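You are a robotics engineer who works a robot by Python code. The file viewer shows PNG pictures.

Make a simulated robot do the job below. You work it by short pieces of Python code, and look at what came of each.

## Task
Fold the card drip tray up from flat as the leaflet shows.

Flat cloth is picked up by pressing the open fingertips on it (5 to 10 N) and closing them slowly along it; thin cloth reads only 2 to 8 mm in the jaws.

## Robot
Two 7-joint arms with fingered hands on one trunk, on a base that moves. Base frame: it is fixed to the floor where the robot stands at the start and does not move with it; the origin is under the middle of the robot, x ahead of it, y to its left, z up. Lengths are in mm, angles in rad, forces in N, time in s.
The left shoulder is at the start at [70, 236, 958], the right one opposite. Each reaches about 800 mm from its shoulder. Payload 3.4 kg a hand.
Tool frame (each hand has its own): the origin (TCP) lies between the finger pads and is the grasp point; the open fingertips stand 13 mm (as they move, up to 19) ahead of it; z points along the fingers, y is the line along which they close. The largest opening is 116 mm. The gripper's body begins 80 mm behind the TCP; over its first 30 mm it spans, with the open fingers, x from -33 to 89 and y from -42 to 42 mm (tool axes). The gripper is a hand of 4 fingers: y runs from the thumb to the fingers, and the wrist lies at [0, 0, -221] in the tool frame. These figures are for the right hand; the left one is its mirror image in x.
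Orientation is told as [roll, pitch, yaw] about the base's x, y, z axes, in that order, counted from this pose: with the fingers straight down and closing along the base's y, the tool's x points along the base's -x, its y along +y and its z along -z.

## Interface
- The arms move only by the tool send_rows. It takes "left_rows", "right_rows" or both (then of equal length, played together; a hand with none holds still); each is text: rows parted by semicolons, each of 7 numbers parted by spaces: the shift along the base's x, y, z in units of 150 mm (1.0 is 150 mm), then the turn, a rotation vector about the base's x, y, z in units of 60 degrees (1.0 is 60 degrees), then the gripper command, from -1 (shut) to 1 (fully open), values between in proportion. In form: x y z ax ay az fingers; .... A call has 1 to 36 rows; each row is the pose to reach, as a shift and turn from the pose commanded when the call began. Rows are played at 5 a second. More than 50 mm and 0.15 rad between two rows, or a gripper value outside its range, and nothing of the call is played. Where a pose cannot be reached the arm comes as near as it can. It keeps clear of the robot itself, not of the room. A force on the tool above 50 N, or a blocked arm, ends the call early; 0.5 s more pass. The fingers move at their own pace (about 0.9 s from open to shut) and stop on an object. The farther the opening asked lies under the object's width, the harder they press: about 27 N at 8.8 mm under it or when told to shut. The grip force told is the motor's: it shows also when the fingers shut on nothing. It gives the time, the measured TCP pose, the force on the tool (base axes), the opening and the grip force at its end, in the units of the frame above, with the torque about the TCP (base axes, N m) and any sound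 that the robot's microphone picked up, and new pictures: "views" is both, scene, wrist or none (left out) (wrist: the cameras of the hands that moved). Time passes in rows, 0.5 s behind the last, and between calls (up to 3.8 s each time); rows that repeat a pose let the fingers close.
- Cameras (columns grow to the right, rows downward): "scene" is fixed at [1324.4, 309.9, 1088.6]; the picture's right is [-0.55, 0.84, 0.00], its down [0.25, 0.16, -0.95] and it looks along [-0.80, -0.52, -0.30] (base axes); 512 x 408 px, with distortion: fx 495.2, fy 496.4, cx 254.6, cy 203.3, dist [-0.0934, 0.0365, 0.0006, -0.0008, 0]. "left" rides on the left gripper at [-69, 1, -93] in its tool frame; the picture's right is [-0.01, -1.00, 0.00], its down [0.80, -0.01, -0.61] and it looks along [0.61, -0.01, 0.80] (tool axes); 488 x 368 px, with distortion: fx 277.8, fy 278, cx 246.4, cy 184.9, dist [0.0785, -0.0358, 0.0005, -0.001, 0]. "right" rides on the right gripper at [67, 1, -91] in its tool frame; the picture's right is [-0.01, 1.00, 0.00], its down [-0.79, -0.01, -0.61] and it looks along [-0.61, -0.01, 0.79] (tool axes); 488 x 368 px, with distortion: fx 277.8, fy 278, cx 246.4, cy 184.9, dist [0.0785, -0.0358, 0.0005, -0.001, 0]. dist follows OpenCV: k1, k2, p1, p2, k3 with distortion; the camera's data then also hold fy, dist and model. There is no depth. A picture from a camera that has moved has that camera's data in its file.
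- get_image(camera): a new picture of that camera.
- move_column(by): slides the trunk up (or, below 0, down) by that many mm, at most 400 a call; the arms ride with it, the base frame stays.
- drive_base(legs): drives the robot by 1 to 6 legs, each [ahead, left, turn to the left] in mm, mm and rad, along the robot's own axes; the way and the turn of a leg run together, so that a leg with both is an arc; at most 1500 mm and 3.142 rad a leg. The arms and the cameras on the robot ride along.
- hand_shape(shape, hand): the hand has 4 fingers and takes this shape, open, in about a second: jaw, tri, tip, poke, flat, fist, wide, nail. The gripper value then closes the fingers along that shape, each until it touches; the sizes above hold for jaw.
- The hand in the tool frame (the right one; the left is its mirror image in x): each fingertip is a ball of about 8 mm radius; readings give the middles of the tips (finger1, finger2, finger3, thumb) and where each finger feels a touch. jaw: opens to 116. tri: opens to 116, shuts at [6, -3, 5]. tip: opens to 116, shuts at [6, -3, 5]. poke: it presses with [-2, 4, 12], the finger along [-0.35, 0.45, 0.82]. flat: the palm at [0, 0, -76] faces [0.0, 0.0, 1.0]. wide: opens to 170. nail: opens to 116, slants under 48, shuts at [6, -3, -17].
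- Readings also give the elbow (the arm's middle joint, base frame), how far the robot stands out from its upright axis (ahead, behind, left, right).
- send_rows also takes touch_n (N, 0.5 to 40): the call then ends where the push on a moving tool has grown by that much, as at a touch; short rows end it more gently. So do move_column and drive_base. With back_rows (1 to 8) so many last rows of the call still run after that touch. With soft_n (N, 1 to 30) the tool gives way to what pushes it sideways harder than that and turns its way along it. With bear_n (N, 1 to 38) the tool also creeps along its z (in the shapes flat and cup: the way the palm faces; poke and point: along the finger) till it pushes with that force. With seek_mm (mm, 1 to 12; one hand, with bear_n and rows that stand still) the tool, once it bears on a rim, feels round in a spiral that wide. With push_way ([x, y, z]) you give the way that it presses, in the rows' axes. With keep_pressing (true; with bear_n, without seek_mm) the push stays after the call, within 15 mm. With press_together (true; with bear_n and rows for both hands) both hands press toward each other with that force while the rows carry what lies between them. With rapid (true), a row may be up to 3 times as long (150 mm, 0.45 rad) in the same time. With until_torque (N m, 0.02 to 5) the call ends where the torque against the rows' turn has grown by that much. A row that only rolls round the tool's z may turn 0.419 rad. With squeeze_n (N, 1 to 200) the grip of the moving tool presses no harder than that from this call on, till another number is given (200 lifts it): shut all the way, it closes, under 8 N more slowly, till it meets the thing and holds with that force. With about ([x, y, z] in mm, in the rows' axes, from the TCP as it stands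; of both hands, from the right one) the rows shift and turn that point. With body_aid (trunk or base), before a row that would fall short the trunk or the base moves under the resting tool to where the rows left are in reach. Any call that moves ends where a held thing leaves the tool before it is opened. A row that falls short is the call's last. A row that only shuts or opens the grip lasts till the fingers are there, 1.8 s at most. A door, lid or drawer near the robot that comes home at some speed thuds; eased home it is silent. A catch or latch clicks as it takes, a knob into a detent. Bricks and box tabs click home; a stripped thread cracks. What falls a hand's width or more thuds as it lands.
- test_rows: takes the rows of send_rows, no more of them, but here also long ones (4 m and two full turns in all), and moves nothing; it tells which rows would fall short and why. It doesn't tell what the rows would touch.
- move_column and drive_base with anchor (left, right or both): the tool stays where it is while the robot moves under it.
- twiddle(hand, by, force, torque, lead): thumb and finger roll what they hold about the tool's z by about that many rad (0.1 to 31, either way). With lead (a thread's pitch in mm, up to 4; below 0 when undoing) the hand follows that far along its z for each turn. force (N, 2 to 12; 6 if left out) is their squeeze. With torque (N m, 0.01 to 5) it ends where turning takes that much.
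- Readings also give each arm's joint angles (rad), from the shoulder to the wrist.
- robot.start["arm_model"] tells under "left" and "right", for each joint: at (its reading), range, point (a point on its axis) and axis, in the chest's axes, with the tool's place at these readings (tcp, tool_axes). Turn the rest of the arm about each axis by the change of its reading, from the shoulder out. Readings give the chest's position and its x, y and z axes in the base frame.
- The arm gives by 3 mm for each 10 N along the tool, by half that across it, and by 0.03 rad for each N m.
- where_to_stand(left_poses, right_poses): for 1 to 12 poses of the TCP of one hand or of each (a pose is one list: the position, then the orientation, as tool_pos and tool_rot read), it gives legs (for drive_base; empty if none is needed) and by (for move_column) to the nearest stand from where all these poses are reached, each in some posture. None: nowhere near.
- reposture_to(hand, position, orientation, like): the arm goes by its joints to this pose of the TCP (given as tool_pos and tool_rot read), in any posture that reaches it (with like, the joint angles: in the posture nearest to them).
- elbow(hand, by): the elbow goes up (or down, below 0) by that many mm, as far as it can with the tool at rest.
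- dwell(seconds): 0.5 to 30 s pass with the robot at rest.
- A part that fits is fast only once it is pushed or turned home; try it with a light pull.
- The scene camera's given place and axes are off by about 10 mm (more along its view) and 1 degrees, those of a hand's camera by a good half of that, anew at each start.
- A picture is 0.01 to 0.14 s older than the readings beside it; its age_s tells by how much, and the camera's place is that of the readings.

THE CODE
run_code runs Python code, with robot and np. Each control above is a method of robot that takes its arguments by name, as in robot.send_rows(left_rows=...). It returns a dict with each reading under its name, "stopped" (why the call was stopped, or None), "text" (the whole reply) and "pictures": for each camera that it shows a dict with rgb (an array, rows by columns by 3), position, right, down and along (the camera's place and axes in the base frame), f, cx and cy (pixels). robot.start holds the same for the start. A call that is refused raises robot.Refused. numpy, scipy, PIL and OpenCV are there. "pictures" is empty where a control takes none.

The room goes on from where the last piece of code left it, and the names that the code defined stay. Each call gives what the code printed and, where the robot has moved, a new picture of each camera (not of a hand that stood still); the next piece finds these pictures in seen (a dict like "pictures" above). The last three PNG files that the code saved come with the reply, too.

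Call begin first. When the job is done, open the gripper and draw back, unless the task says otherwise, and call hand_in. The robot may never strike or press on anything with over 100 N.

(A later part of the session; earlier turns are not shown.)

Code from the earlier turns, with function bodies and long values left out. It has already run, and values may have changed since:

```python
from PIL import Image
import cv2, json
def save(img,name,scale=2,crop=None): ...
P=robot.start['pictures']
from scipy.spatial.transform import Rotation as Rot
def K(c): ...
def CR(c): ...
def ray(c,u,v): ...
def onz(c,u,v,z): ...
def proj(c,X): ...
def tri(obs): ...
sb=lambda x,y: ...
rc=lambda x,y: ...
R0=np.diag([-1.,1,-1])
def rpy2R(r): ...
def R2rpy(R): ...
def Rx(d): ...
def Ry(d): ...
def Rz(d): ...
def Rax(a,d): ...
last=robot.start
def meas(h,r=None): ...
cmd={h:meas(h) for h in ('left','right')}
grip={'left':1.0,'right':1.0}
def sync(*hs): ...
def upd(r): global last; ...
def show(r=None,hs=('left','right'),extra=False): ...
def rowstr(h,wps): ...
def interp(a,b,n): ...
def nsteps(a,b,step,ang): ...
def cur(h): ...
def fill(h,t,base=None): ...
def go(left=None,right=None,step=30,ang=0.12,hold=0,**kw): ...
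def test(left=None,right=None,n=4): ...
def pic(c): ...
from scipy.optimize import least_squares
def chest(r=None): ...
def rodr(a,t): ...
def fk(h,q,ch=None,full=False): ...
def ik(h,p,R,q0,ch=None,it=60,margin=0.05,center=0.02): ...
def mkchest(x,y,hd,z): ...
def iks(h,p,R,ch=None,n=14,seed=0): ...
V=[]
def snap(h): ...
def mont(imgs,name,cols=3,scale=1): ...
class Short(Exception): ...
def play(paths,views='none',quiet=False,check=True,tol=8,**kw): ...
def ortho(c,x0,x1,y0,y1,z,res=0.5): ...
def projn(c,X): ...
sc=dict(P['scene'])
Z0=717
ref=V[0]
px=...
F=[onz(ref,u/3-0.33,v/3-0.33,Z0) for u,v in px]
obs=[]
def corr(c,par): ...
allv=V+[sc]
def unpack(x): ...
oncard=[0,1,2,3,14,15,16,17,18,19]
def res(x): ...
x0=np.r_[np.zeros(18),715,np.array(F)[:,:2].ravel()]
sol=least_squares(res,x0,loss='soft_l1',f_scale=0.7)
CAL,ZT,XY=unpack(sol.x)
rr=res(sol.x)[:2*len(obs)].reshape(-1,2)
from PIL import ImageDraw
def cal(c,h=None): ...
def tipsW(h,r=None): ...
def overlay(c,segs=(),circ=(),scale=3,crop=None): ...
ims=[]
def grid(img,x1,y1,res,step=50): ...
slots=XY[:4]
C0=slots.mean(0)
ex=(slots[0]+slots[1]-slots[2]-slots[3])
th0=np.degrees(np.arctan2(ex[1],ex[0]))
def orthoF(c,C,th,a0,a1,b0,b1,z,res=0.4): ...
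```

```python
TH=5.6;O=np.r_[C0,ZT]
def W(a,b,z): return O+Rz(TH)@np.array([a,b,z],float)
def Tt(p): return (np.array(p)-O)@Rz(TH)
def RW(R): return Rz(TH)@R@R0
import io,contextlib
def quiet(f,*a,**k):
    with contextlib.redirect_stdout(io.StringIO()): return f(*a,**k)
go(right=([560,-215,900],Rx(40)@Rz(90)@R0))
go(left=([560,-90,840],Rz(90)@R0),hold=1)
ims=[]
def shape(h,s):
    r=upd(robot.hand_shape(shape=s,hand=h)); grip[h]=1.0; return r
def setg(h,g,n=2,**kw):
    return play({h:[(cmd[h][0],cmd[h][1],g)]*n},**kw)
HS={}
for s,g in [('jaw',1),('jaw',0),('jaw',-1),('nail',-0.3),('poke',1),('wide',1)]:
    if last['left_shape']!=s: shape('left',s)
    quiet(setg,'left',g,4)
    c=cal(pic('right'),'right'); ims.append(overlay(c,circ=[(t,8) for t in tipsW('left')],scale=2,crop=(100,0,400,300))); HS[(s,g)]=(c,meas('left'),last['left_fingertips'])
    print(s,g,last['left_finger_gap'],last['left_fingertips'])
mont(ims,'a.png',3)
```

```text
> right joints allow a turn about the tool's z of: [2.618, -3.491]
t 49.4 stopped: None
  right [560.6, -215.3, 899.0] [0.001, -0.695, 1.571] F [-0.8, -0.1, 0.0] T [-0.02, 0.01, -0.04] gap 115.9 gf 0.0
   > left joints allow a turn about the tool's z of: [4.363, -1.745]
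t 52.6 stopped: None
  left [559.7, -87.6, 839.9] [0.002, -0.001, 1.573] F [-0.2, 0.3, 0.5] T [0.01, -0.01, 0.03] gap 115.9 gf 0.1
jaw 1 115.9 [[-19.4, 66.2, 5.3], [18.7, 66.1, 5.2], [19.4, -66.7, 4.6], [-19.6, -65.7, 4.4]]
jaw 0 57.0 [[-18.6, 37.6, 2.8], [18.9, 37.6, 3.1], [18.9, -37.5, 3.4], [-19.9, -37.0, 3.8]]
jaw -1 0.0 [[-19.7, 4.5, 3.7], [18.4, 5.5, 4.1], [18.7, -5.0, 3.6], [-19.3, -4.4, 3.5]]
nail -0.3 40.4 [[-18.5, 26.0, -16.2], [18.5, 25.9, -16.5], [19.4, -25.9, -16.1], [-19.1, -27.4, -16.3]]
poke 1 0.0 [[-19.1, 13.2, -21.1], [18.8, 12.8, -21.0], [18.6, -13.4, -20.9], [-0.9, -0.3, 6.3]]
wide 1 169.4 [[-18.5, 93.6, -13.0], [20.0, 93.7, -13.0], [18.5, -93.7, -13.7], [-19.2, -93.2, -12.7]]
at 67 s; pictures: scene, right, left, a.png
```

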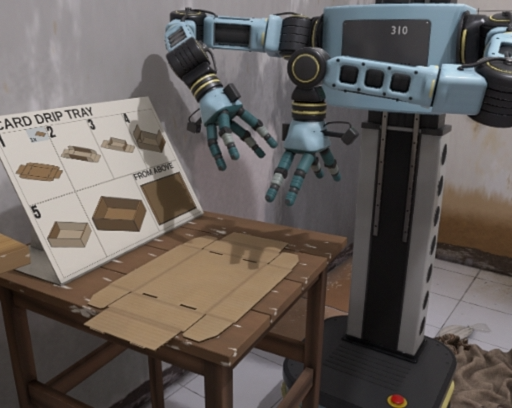

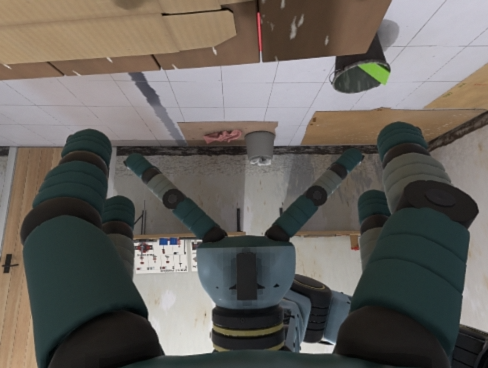

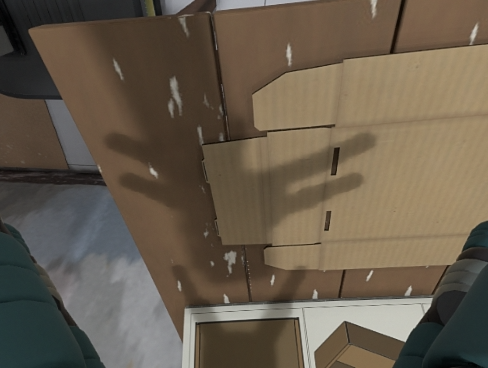

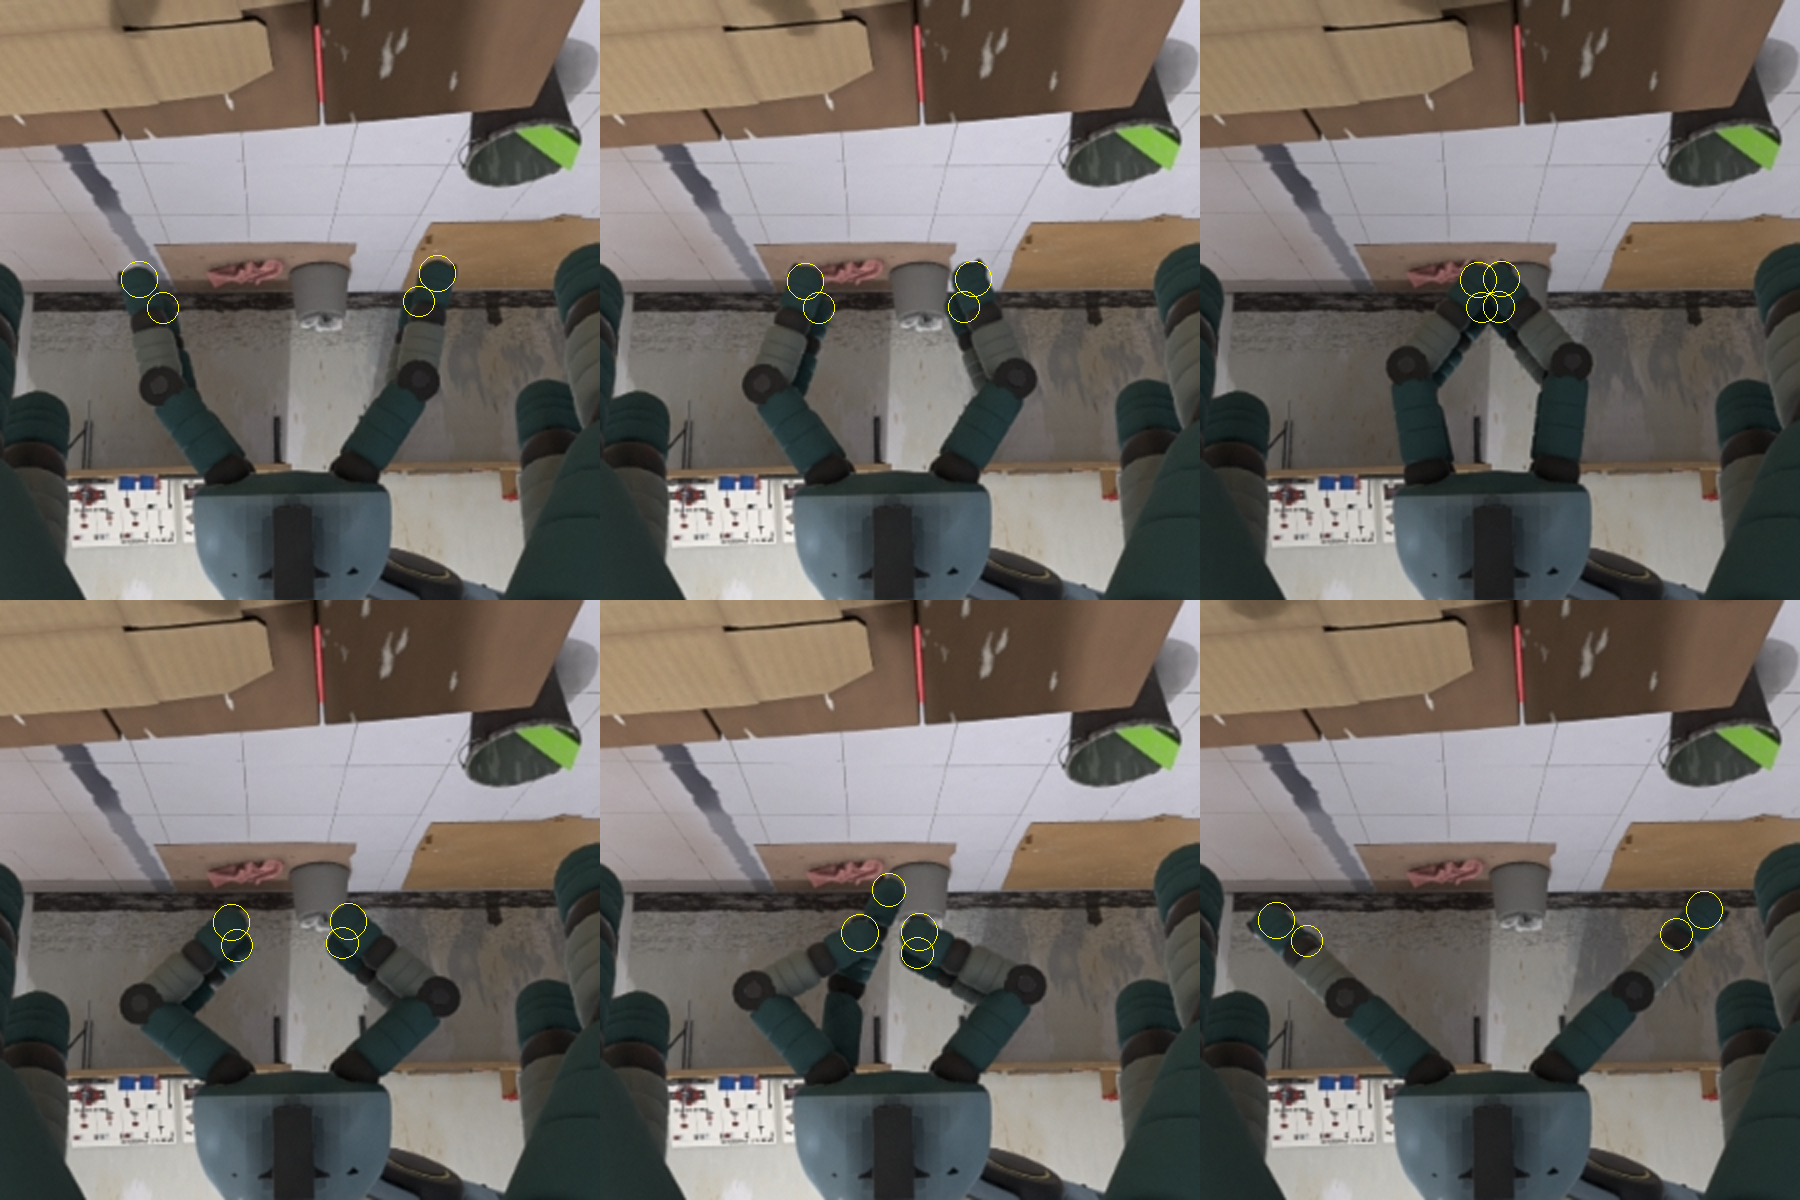

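```python
src_filter=('left_','right_','time_s','trunk travel','robot x','stands out','chest ','left joints allow','right joints allow')
def play(paths,views='none',quiet=False,check=True,tol=8,**kw):
    n=max(len(v) for v in paths.values())
    paths={h:list(v)+[v[-1]]*(n-len(v)) for h,v in paths.items()}
    i=0
    while i<n:
        j=min(n,i+36)
        a={h+'_rows':rowstr(h,v[i:j]) for h,v in paths.items()}
        if check:
            t=robot.test_rows(**a)['text']
            if 'fall short' in t: print(t); raise Short('test')
        if views!='none' and j==n: a['views']=views
        r=upd(robot.send_rows(**a,**kw)); bad=False
        for l in r['text'].split('\n'):
            if not l.startswith(src_filter): print('   >',l)
        for h,v in paths.items():
            cmd[h]=(np.array(v[j-1][0],float),v[j-1][1]); grip[h]=v[j-1][2]
            if r['stopped'] or 'bear_n' in kw or 'soft_n' in kw: sync(h)
            else:
                e=np.linalg.norm(meas(h)[0]-cmd[h][0]); ea=np.linalg.norm(Rot.from_matrix(meas(h)[1]@cmd[h][1].T).as_rotvec())
                if e>tol or ea>0.08: print('  !!',h,'off by',round(e,1),round(ea,3)); sync(h); bad=True
        if bad: show(r,tuple(paths),True); raise Short('off')
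        if r['stopped']: break
        i=j
    if not quiet: show(r,tuple(paths))
    return r
def show(r=None,hs=('left','right'),extra=False):
    r=r or last
    print('t',r['time_s'],'stopped:',r['stopped'])
    for h in hs:
        print(' ',h,'T',Tt(r[h+'_tool_pos']).round(1),r[h+'_tool_rot'],'F',(np.array(r.get(h+'_mean force',r[h+'_contact_force']))@Rz(TH)).round(1),'M',r[h+'_wrist_torque'],'gap',r[h+'_finger_gap'],'gf',r[h+'_grip_force'],*[f'{k}:{r[k]}' for k in r if k.startswith(h) and ('touch' in k or 'feel' in k)])
        if extra: print('    q',r[h+'_joint angles'],'elbow',r[h+'_elbow'],'tipsT',Tt(tipsW(h,r)).round(1).tolist())
shape('left','jaw')
go(left=(W(-130,300,150),RW(Rz(90))))
go(right=(W(-45,-20,60),RW(Rz(90)),0.2))
go(right=(W(-45,-20,25),None),hold=1)
r=go(right=(W(-45,-20,5),None),step=2,touch_n=4)
show(extra=True); print(r['text'])
```

```text
t 70.1 stopped: None
  left T [-127.4  302.   149.7] [0.001, 0.003, 1.662] F [-0.   0.9  1.1] M [-0.03, 0.03, 0.01] gap 115.8 gf 0.1
t 72.2 stopped: None
  right T [-46.4 -19.6  60.4] [0.005, 0.004, 1.666] F [ 0.3 -0.4 -0.1] M [-0.01, 0.0, -0.01] gap 65.8 gf 0.2
t 73.2 stopped: None
  right T [-45.6 -20.6  24.7] [0.003, 0.006, 1.668] F [-0.2  0.6  0.7] M [0.0, -0.05, -0.01] gap 70.0 gf 0.1
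   > stopped in row 8 (right hand): the force on the tool changed by as much as was asked; the commanded pose now lies on the row's line, as far along as the tool got
t 75.4 stopped: stopped in row 8 (right hand): the force on the tool changed by as much as was asked; the commanded pose now lies on the row's line, as far along as the tool got
  right T [-45.1 -20.8  13.7] [0.001, 0.004, 1.665] F [ 0.   0.1 -0.1] M [0.0, 0.01, 0.01] gap 70.1 gf 0.1
t 75.4 stopped: stopped in row 8 (right hand): the force on the tool changed by as much as was asked; the commanded pose now lies on the row's line, as far along as the tool got
  left T [-127.8  303.6  150.4] [0.001, 0.001, 1.671] F [0. 0. 0.] M [-0.03, 0.0, 0.03] gap 115.8 gf 0.1
    q [1.232, 0.827, -1.25, 1.904, -1.765, 1.705, 1.127] elbow [401.3, 347.8, 1055.6] tipsT [[-195.2, 322.4, 146.0], [-194.8, 284.7, 145.5], [-60.6, 283.6, 145.6], [-61.5, 323.0, 145.0]]
  right T [-45.1 -20.8  13.7] [0.001, 0.004, 1.665] F [ 0.   0.1 -0.1] M [0.0, 0.01, 0.01] gap 70.1 gf 0.1
    q [1.571, 0.283, -2.173, 1.07, -1.257, 1.052, 0.609] elbow [473.5, -360.5, 1099.2] tipsT [[-87.8, -39.4, 9.3], [-87.5, -0.6, 7.9], [-2.8, -2.0, 8.8], [-3.4, -39.9, 8.7]]
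time_s: 75.4
left_tool_pos: [582.0, 105.5, 870.8]
left_tool_rot: [0.001, 0.001, 1.671]
left_contact_force: [0.0, 0.0, 0.0]
left_wrist_torque: [-0.03, 0.0, 0.03]
left_finger_gap: 115.8
left_grip_force: 0.1
left_shape: jaw
left_fingertips: [[-18.9, 67.3, 4.4], [18.8, 67.0, 5.0], [20.2, -67.2, 4.7], [-19.2, -66.4, 5.3]]
left_joint angles: [1.232, 0.827, -1.25, 1.904, -1.765, 1.705, 1.127]
left_elbow: [401.3, 347.8, 1055.6]
right_tool_pos: [696.0, -209.3, 734.1]
right_tool_rot: [0.001, 0.004, 1.665]
right_contact_force: [0.0, 0.1, -0.1]
right_wrist_torque: [0.0, 0.01, 0.01]
right_finger_gap: 70.1
right_grip_force: 0.1
right_shape: jaw
right_fingertips: [[18.7, 42.6, 4.5], [-20.1, 42.5, 5.7], [-19.0, -42.2, 4.7], [18.9, -41.8, 5.0]]
right_joint angles: [1.571, 0.283, -2.173, 1.07, -1.257, 1.052, 0.609]
right_elbow: [473.5, -360.5, 1099.2]
right joints allow a turn about the tool's z of: [2.443, -3.491]
trunk travel left (down, up): [-623.0, 317.0]
robot x, y, heading: [134.1, -71.3, 0.005]
stands out: [634.0, 263.0, 490.0, 367.0]
chest position: [136.0, -70.3, 1116.5]
chest axes: [[1.0, -0.0001, -0.0033], [0.0001, 1.0, -0.0004], [0.0033, 0.0004, 1.0]]
stopped in row 8 (right hand): the force on the tool changed by as much as was asked; the commanded pose now lies on the row's line, as far along as the tool got
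at 75 s; pictures: scene, right, left
```

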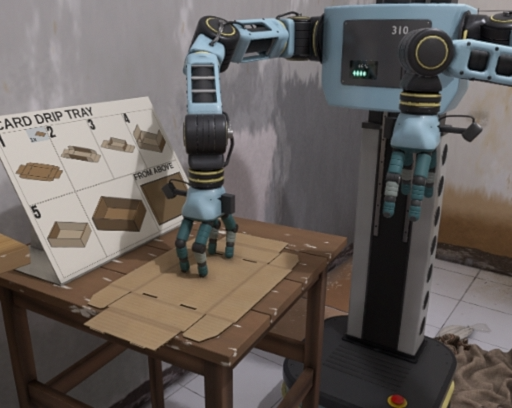

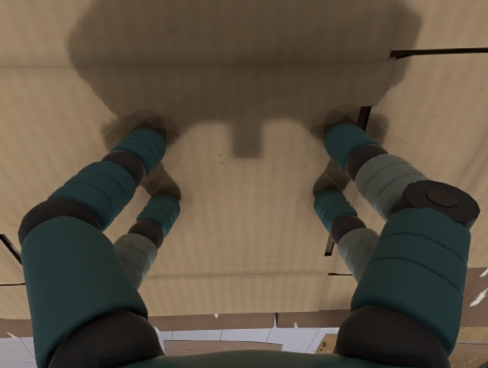

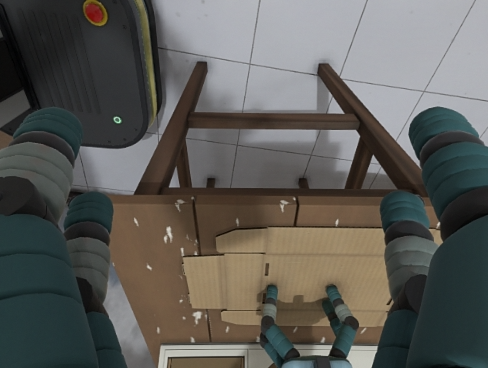

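```python
def rel(h,da=0,db=0,dz=0): return cmd[h][0]+Rz(TH)@np.array([da,db,dz],float)
for k in range(3):
    r=go(right=(rel('right',dz=-1),None),hold=2)
    if r['right_mean force'][2]>5: break
print(Tt(cmd['right'][0]))
```

```text
t 76.0 stopped: None
  right T [-45.3 -20.4  13.5] [0.001, 0.004, 1.665] F [ 0.6 -0.6  1.2] M [0.0, 0.02, -0.01] gap 70.1 gf 0.0 right_touch:[None, [-20.9, 46.7, 13.3], [-19.9, -47.2, 13.5], None]
t 77.2 stopped: None
  right T [-44.5 -18.8  13.5] [-0.001, 0.004, 1.665] F [ 0.3 -0.3  4. ] M [0.01, -0.16, -0.04] gap 68.9 gf 0.1 right_touch:[None, None, [-19.9, -47.0, 13.1], [17.1, -47.7, 12.9]]
t 78.0 stopped: None
  right T [-46.3 -18.5  13.1] [0.003, 0.004, 1.665] F [ 1.2 -1.3  6.5] M [0.01, 0.03, -0.04] gap 70.4 gf 0.1 right_touch:[[16.8, 48.6, 12.9], [-19.5, 45.8, 12.8], [-19.9, -49.2, 12.7], [17.1, -48.5, 13.3]]
[-45.09 -20.8   10.67]
at 78 s; pictures: scene
```

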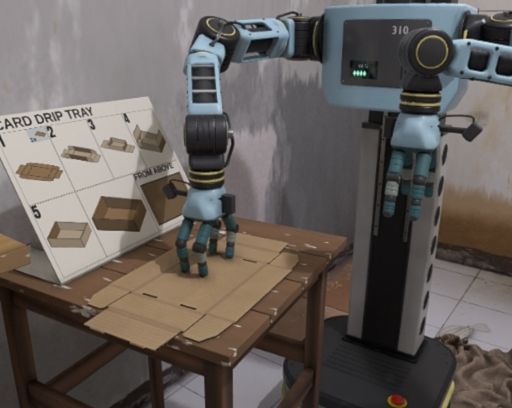

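```python
r=go(right=(rel('right',da=-40,db=20),None),step=6,hold=1,views='wrist')
r=go(right=(rel('right',da=-85,db=50),None),step=8,hold=2)
```

```text
t 80.4 stopped: None
  right T [-84.2  -0.4  13.3] [0.003, 0.003, 1.667] F [ 1.4 -1.5  6.3] M [0.11, 0.08, 0.03] gap 69.1 gf 0.1 right_touch:[None, [-19.3, 45.9, 12.5], [-19.3, -47.0, 12.6], [15.8, -46.5, 13.1]]
t 83.8 stopped: None
  right T [-170.6   49.9   13.5] [-0.001, 0.003, 1.665] F [ 1.9 -1.2  7.7] M [-0.04, -0.05, -0.06] gap 68.5 gf 0.0 right_touch:[[17.0, 47.3, 13.4], [-20.7, 48.8, 12.6], [-18.6, -46.1, 13.6], [16.7, -46.5, 13.4]]
at 84 s; pictures: scene, right
```

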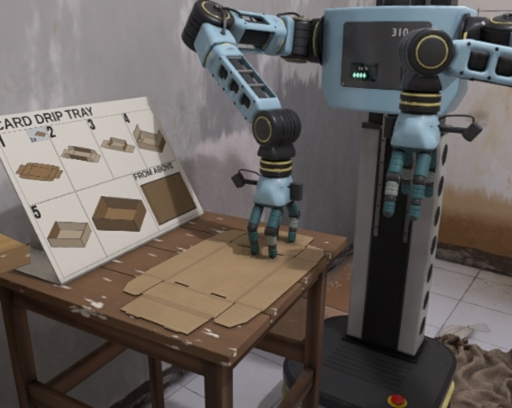

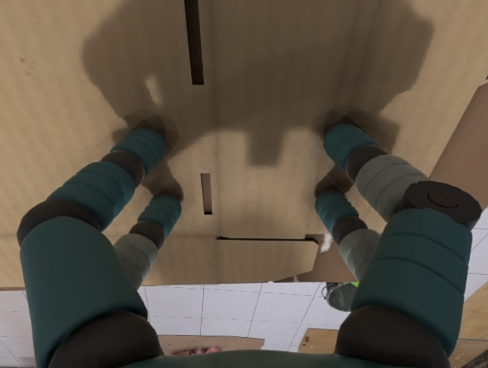

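```python
ZC=0.3
def rot_about(P_,o,ax,deg): return (np.array(P_,float)-o)@Rax(ax,deg).T+o
def card_polys(st):
    # st: a,b,th, wL,wR (walls +b,-b), eXY ears (X: N/F end, Y: L/R), nN,nF end walls, sN,sF strips, fN,fF flaps
    g=lambda k:st.get(k,0.);out={}
    out['base']=np.array([[103,69,0],[103,-69,0],[-103,-69,0],[-103,69,0],[103,69,0]],float)
    for sa,E in ((-1,'N'),(1,'F')):
        for sb,Y in ((1,'L'),(-1,'R')):
            out['slot'+E+Y]=np.array([[sa*95,sb*22,0],[sa*99.5,sb*22,0],[sa*99.5,sb*51,0],[sa*95,sb*51,0],[sa*95,sb*22,0]],float)
    for sb,Y in ((1,'L'),(-1,'R')):
        o=np.array([0,sb*69,0.]);ax=[sb,0,0]
        out['w'+Y]=rot_about([[100.5,sb*69,0],[100.5,sb*120,0],[-100.5,sb*120,0],[-100.5,sb*69,0]],o,ax,g('w'+Y))
        for sa,E in ((-1,'N'),(1,'F')):
            e=np.array([[100.5,72.7,0],[161.5,72.7,0],[165,76.5,0],[165,102.5,0],[141,115.3,0],[100.5,118,0]])*[sa,sb,1]
            e=rot_about(e,np.array([sa*100.5,0,0]),[0,-sa,0],g('e'+E+Y)); out['e'+E+Y]=rot_about(e,o,ax,g('w'+Y))
    for sa,E in ((-1,'N'),(1,'F')):
        ax=[0,-sa,0];m=np.array([sa,1,1]);H=lambda a:np.array([sa*a,0,0.])
        f=np.array([[161.5,66,0],[210.5,63.5,0],[210.5,49,0],[214,47,0],[214,26,0],[210.5,24,0],[210.5,-24,0],[214,-26,0],[214,-47,0],[210.5,-49,0],[210.5,-63.5,0],[161.5,-66,0]])*m
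        s=np.array([[155,66,0],[161.5,66,0],[161.5,-66,0],[155,-66,0]])*m
        n=np.array([[103,70.5,0],[155,70.5,0],[155,-70.5,0],[103,-70.5,0]])*m
        f=rot_about(f,H(161.5),ax,g('f'+E))
        f,s=[rot_about(x,H(155),ax,g('s'+E)) for x in (f,s)]
        f,s,n=[rot_about(x,H(103),ax,g('n'+E)) for x in (f,s,n)]
        out['f'+E],out['s'+E],out['n'+E]=f,s,n
    Rw=Rz(TH+g('th'));ow=W(g('a'),g('b'),ZC)
    return {k:v@Rw.T+ow for k,v in out.items()}
def Cd(a,b,z,st=None):
    st=st or ST
    return W(st['a'],st['b'],ZC)+Rz(TH+st['th'])@np.array([a,b,z],float)
def toC(p,st=None):
    st=st or ST
    return (np.array(p)-W(st['a'],st['b'],ZC))@Rz(TH+st['th'])
TAB=[W(167,149,-1.5),W(-302,149,-1.5),W(-302,-380,-1.5),W(167,-380,-1.5),W(167,149,-1.5)]
def view(cams,st=None,name='a.png',scale=None,model=True,tips=False,crop=None):
    st=st or ST;ims=[]
    for c in cams:
        if isinstance(c,str): c=cal(pic(c),c)
        segs=[(v,'red' if k[0] in 'bwsn' else ('lime' if k[0]=='e' else 'cyan')) for k,v in card_polys(st).items()]+[(TAB,'blue')] if model else []
        circ=[(t,8) for h in ('left','right') for t in tipsW(h)] if tips else []
        if c['hand']=='scene': ims.append(overlay(c,segs,circ,scale=4,crop=crop or (120,165,365,349)))
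        else: ims.append(overlay(c,segs,circ,scale=2))
    mont(ims,name,min(2,len(ims)))
def fitpts(ob,st,keys):
    # ob: (cam, poly name, vertex index, u, v)
    def f(x):
        s=dict(st);s.update(zip(keys,x));Pl=card_polys(s)
        return np.concatenate([projn(c,Pl[k][i])[0]-[u,v] for c,k,i,u,v in ob])
    so=least_squares(f,[st.get(k,0.) for k in keys]);s=dict(st);s.update({k:round(float(v),1) for k,v in zip(keys,so.x)})
    print('rms',np.sqrt(np.mean(so.fun**2)).round(2),s);return s
cr=cal(seen['right'],'right');cs=cal(seen['scene'],'scene')
print([Tt(onz(cr,u,v,ZT)) for u,v in [(197,84),(206,174),(208,214),(218,238)]])
print([Tt(onz(cs,u,v,ZT)) for u,v in [(121,309),(186,333)]])
ST=dict(a=-55,b=35,th=0)
view([cs,cr])
```

```text
[array([-151.2 ,    8.82,    0.  ]), array([-149.72,   54.29,    0.  ]), array([-147.76,   82.72,    0.  ]), array([-151.84,  103.45,    0.  ])]
[array([148.52, -46.78,   0.  ]), array([154.29,  75.38,   0.  ])]
at 84 s; pictures: a.png
```

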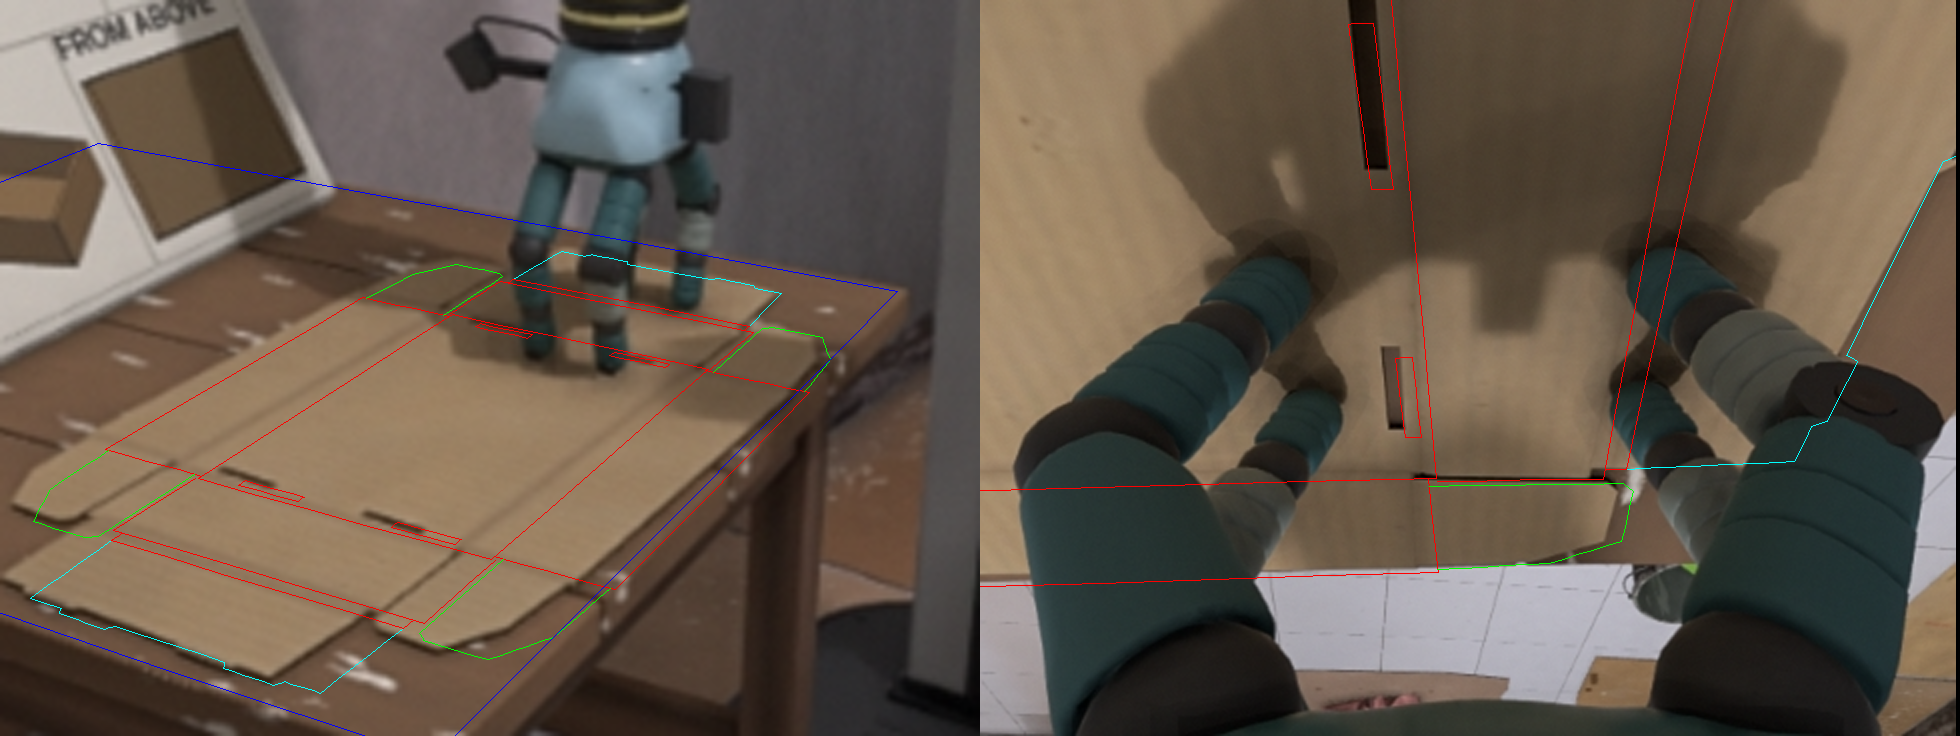

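```python
from scipy import ndimage as ndi
from matplotlib.path import Path as MPath
```

```text
Traceback (most recent call last):
  File "code20", line 3, in <module>
    from matplotlib.path import Path as MPath
ModuleNotFoundError: No module named 'matplotlib'
at 84 s; pictures: none, as the robot has not moved
```

```python
from scipy import ndimage as ndi
def inpoly(P2,q):
    x,y=q[:,0],q[:,1];ins=np.zeros(len(q),bool);n=len(P2)
    for i in range(n):
        x1,y1=P2[i];x2,y2=P2[(i+1)%n]
        if y1==y2: continue
        ins^=((y1>y)!=(y2>y))&(x<(x2-x1)*(y-y1)/(y2-y1)+x1)
    return ins
def hidden(c,X,polys,own):
    o=np.array(c['position']);hid=np.zeros(len(X),bool)
    for k,v in polys.items():
        if k.startswith('slot'): continue
        e1=v[1]-v[0];e1=e1/np.linalg.norm(e1);n=np.cross(e1,v[2]-v[0])
        if np.linalg.norm(n)<1e-6: continue
        n/=np.linalg.norm(n);e2=np.cross(n,e1);D=X-o;den=D@n
        t=((v[0]-o)@n)/np.where(np.abs(den)<1e-9,1e-9,den);Q=o+D*t[:,None]
        ok=(t>0)&((1-t)*np.linalg.norm(D,axis=1)>4)&(own!=k)
        hid|=ok&inpoly(np.c_[(v-v[0])@e1,(v-v[0])@e2],np.c_[(Q-v[0])@e1,(Q-v[0])@e2])
    return hid
def samples(st,parts=None):
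    Pl=card_polys(st);S=[]
    for k,v in Pl.items():
        if k=='base' or (parts and not any(k.startswith(p) for p in parts)): continue
        if k.startswith('slot'): continue
        for i in range(len(v)-1):
            if k[0] in 'ns' and i==1: continue
            L=np.linalg.norm(v[i+1]-v[i])
            if L<9: continue
            if k[0]=='w' and i!=1: continue
            n=int(L/5)
            for t in (np.arange(n)+0.5)/n: S.append((k,i,t))
    return S
def spts(st,S):
    Pl=card_polys(st)
    A=np.array([Pl[k][i] for k,i,t in S]);B=np.array([Pl[k][i+1] for k,i,t in S]);t=np.array([s[2] for s in S])[:,None]
    return A+(B-A)*t,(B-A)/np.linalg.norm(B-A,axis=1)[:,None],Pl
def efit(cams,st,keys,rng=(10,6,4,2.5),parts=None,verbose=True):
    st=dict(st);S=samples(st,parts);own=np.array([s[0] for s in S]);pre=[]
    for c in cams:
        im=c['rgb'].astype(float);g=ndi.gaussian_filter(im[...,0]*0.4+im[...,1]*0.6,0.7)
        hand=ndi.binary_dilation((im[...,0]<im[...,2]*1.12+2)&(im.max(2)<150)&(im[...,1]>=im[...,0]*0.97),iterations=3)
        pre.append((g,hand))
    for R_ in rng:
        X,D,Pl=spts(st,S);M=[]
        for c,(g,hand) in zip(cams,pre):
            uv=projn(c,X);d=projn(c,X+D)-uv;d/=np.linalg.norm(d,axis=1)[:,None]+1e-9;n=np.c_[-d[:,1],d[:,0]];H,Wd=g.shape
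            ok=(uv[:,0]>3)&(uv[:,0]<Wd-4)&(uv[:,1]>3)&(uv[:,1]<H-4)&(((X-c['position'])@c['along'])>20)&~hidden(c,X,Pl,own)
            idx=np.where(ok)[0];idx=idx[~hand[uv[idx,1].astype(int),uv[idx,0].astype(int)]]
            if not len(idx): continue
            rr=R_*(0.6 if c['hand']=='scene' else 1)
            s=np.arange(-rr-1,rr+1.01,0.25);pr=0
            for tt in (-1,0,1):
                q=uv[idx,None]+n[idx,None]*s[None,:,None]+d[idx,None]*tt
                pr=pr+ndi.map_coordinates(g,[q[...,1],q[...,0]],order=1,mode='nearest')/3
            gr=np.abs(pr[:,4:]-pr[:,:-4]);ss=s[2:-2];j=(gr*np.exp(-(ss/rr)**2*0.5)).argmax(1);mg=gr[np.arange(len(idx)),j];k=mg>3
            M.append((c,idx[k],n[idx[k]],uv[idx[k]]+n[idx[k]]*ss[j[k]][:,None],np.minimum(mg[k],12)/12))
        x0=np.array([st.get(k,0.) for k in keys],float)
        def f(x):
            s=dict(st);s.update(zip(keys,x));X,_,_=spts(s,S)
            return np.r_[np.concatenate([((projn(c,X[i])-q)*n).sum(1)*w for c,i,n,q,w in M]),(x-x0)*0.03]
        so=least_squares(f,x0,loss='cauchy',f_scale=max(0.7,R_/5),diff_step=None,max_nfev=20)
        st.update({k:round(float(v),1) for k,v in zip(keys,so.x)})
    if verbose: print('fit n',len(so.fun),'med',np.median(np.abs(so.fun)).round(2),st)
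    return st
def cams(*n): return [cal(pic(k),k) for k in n]
cc=cams('scene','right','left')
ST=efit(cc,dict(a=-55,b=25,th=-3),['a','b','th']); view(cc)
```

```text
fit n 586 med 0.46 {'a': -54.4, 'b': 24.2, 'th': -2.8}
at 84 s; pictures: a.png
```

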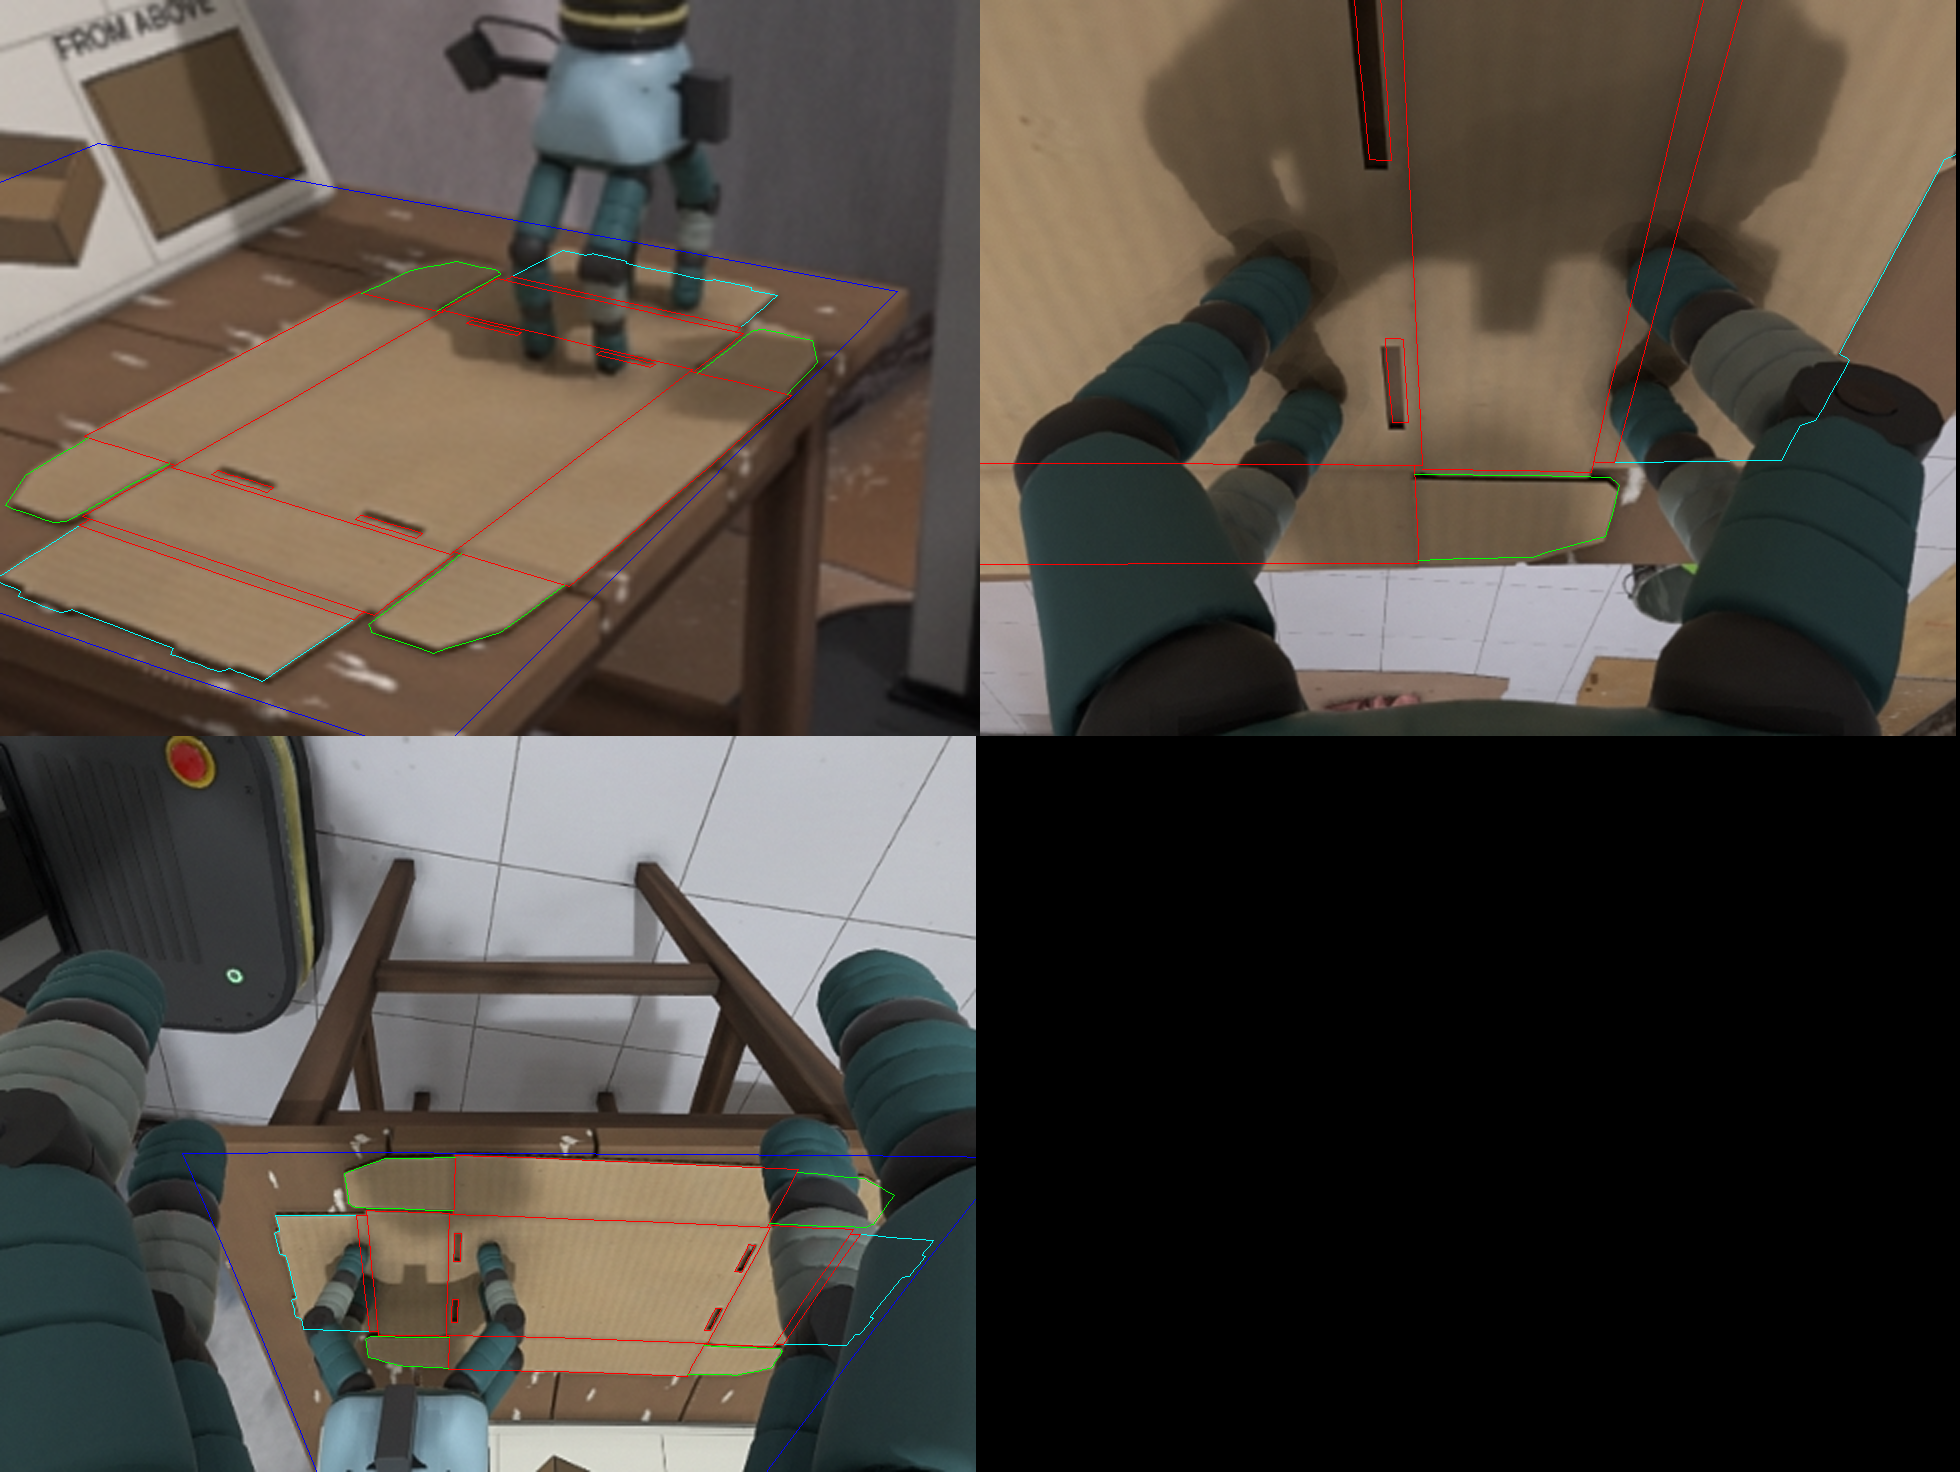

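```python
def RC(R,st=None):
    st=st or ST
    return Rz(TH+st['th'])@R@R0
quiet(go,right=(rel('right',dz=15),None))
quiet(go,right=(Cd(-10,-25,25),RC(Rz(90))),hold=1)
quiet(go,right=(Cd(-10,-25,15),None),step=4)
go(right=(Cd(-10,-25,11.3),None),step=2,hold=2)
for k in range(3):
    go(right=(rel('right',db=12),None),step=3,hold=2)
    ST['b']+=8
    ST=efit(cams('scene','left'),ST,['a','b','th'])
```

```text
t 88.1 stopped: None
  right T [-65.8   0.9  13.7] [-0.003, 0.002, 1.624] F [-0.1 -0.6  5.4] M [0.0, 0.15, 0.0] gap 69.3 gf 0.1 right_touch:[[19.7, 47.3, 12.5], [-17.8, 46.3, 12.8], [-19.4, -46.9, 12.9], None]
t 89.9 stopped: None
  right T [-65.7  13.2  13.3] [-0.002, 0.003, 1.624] F [-0.2 -1.8  5.2] M [0.0, 0.05, 0.02] gap 71.6 gf 7.1 right_touch:[None, [-19.2, 47.4, 12.8], None, [19.2, -48.3, 13.1]]
fit n 505 med 0.39 {'a': -55.6, 'b': 24.0, 'th': -2.6}
   > stopped in row 3 (right hand): the held thing left the tool; the commanded pose is now the measured one
t 90.9 stopped: stopped in row 3 (right hand): the held thing left the tool; the commanded pose is now the measured one
  right T [-64.4  13.5  13. ] [0.0, 0.002, 1.622] F [ 0.3 -0.   0.7] M [0.02, 0.0, -0.03] gap 72.3 gf 0.1 right_touch:[None, [-18.5, 51.0, 12.8], None, None]
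fit n 491 med 0.28 {'a': -54.4, 'b': 24.1, 'th': -2.6}
t 92.2 stopped: None
  right T [-64.8  25.5  13.7] [0.0, 0.002, 1.622] F [-0.5 -0.9  1.4] M [0.03, 0.0, -0.03] gap 68.9 gf 0.0 right_touch:[None, [-19.5, 47.4, 13.8], [-19.1, -48.0, 13.3], None]
fit n 490 med 0.3 {'a': -54.3, 'b': 24.0, 'th': -2.6}
at 92 s; pictures: scene, right
```

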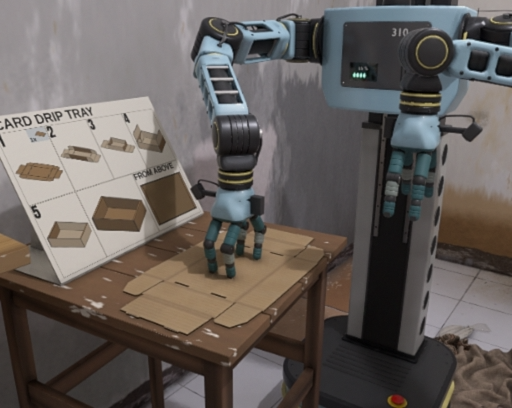

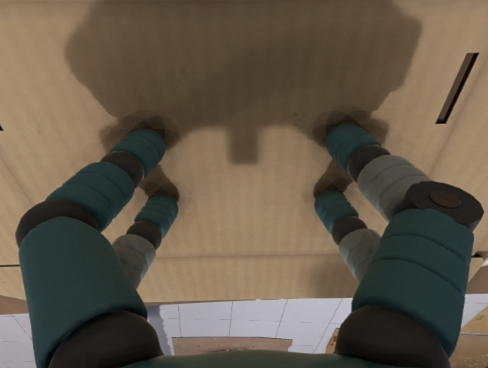

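```python
quiet(go,right=(rel('right',dz=25),None))
shape('right','wide')
quiet(go,right=(Cd(0,-25,35),RC(Rz(90)),0.65),hold=4)
print(last['right_fingertips'],last['right_finger_gap'])
tz=np.mean(last['right_fingertips'],0)[2]
quiet(go,right=(Cd(0,-25,tz+12),None),step=6)
go(right=(Cd(0,-25,tz+6),None),step=2,hold=2)
```

```text
[[18.6, 78.4, -2.9], [-19.8, 78.1, -3.2], [-19.3, -78.3, -3.6], [19.2, -78.6, -3.0]] 140.1
t 97.5 stopped: None
  right T [-56.3   1.1   5.4] [-0.002, 0.002, 1.622] F [-0.  -0.2  1. ] M [-0.03, -0.02, -0.03] gap 139.9 gf 0.1 right_touch:[[19.6, 78.0, 4.4], [-19.9, 77.6, 4.1], None, [19.7, -79.1, 4.6]]
at 98 s; pictures: scene, right
```

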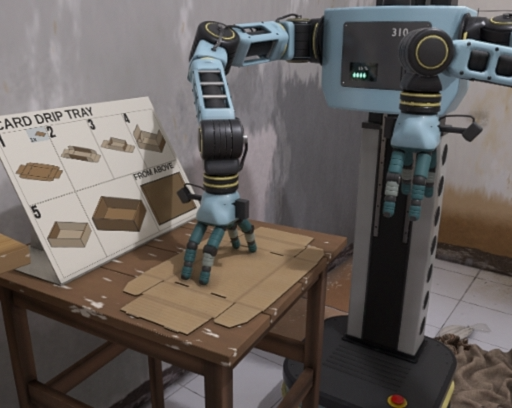

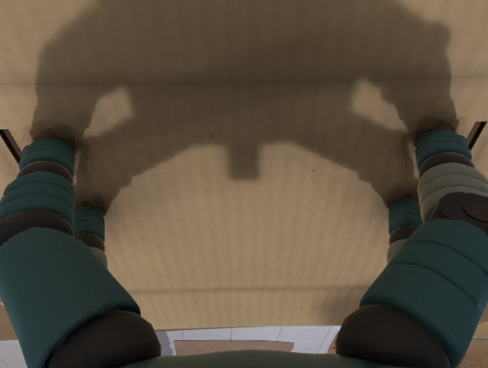

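```python
go(right=(rel('right',dz=-2),None),hold=2)
go(right=(rel('right',db=12),None),step=3,hold=2)
ST['b']+=8
ST=efit(cams('scene','left'),ST,['a','b','th'])
```

```text
t 98.7 stopped: None
  right T [-56.1   1.    4. ] [0.0, 0.002, 1.622] F [ 0.2 -0.6  5.3] M [0.03, 0.08, 0.03] gap 140.9 gf 0.1 right_touch:[[19.2, 79.0, 4.6], [-19.5, 78.2, 3.4], [-18.7, -79.1, 3.8], [19.0, -78.2, 4.5]]
t 100.0 stopped: None
  right T [-56.2  10.8   3.4] [-0.002, 0.002, 1.622] F [-0.7 -3.   6.9] M [-0.04, 0.01, -0.01] gap 139.9 gf 0.1 right_touch:[[19.6, 78.2, 4.3], [-18.7, 77.6, 4.0], [-19.0, -77.3, 4.5], [19.0, -78.4, 4.1]]
fit n 488 med 0.32 {'a': -54.1, 'b': 31.7, 'th': -2.7}
at 100 s; pictures: scene, right
```

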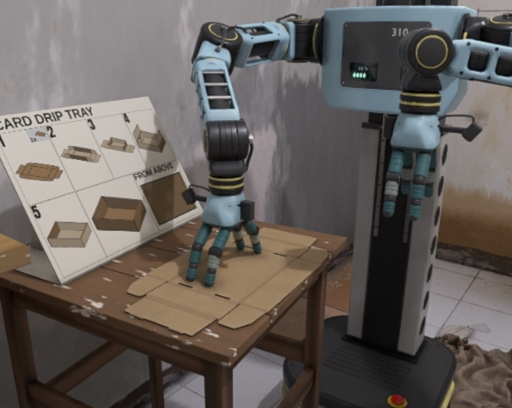

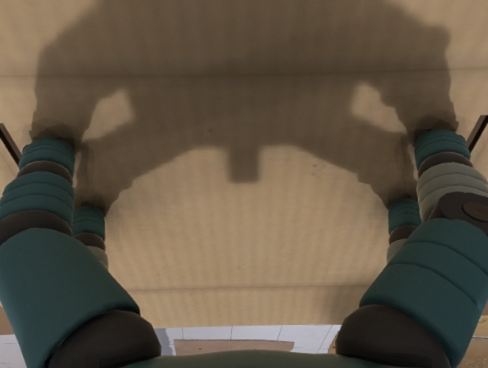

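```python
def slide(h,a,b,th,step=6,ang=0.05,fit=('scene','left'),keys=('a','b','th')):
    global ST
    p,R,g=cur(h);pc=toC(p);Rc=Rz(TH+ST['th']).T@R
    s0=dict(ST);n=int(max(1,np.ceil((np.hypot(a-s0['a'],b-s0['b']))/step),np.ceil(abs(np.radians(th-s0['th']))/ang)));path=[]
    for t in np.arange(1,n+1)/n:
        s=dict(s0,a=s0['a']+(a-s0['a'])*t,b=s0['b']+(b-s0['b'])*t,th=s0['th']+(th-s0['th'])*t)
        path.append((Cd(*pc,st=s),Rz(TH+s['th'])@Rc,g))
    r=play({h:path+[path[-1]]*2})
    ST=dict(s0,a=a,b=b,th=th)
    if fit: ST=efit(cams(*fit),ST,list(keys))
    return r
slide('right',-120,73,0)
view(cams('scene','left'))
```

```text
t 103.3 stopped: None
  right T [-119.7   53.4    3.9] [-0.004, 0.0, 1.67] F [ 1.8 -1.5  5.7] M [-0.01, 0.08, -0.01] gap 141.6 gf 0.0 right_touch:[[18.9, 78.4, 3.1], [-19.0, 78.2, 4.2], [-18.7, -78.2, 3.8], [17.3, -78.3, 4.0]]
fit n 448 med 0.28 {'a': -114.6, 'b': 68.6, 'th': -0.8}
at 103 s; pictures: scene, right, a.png
```

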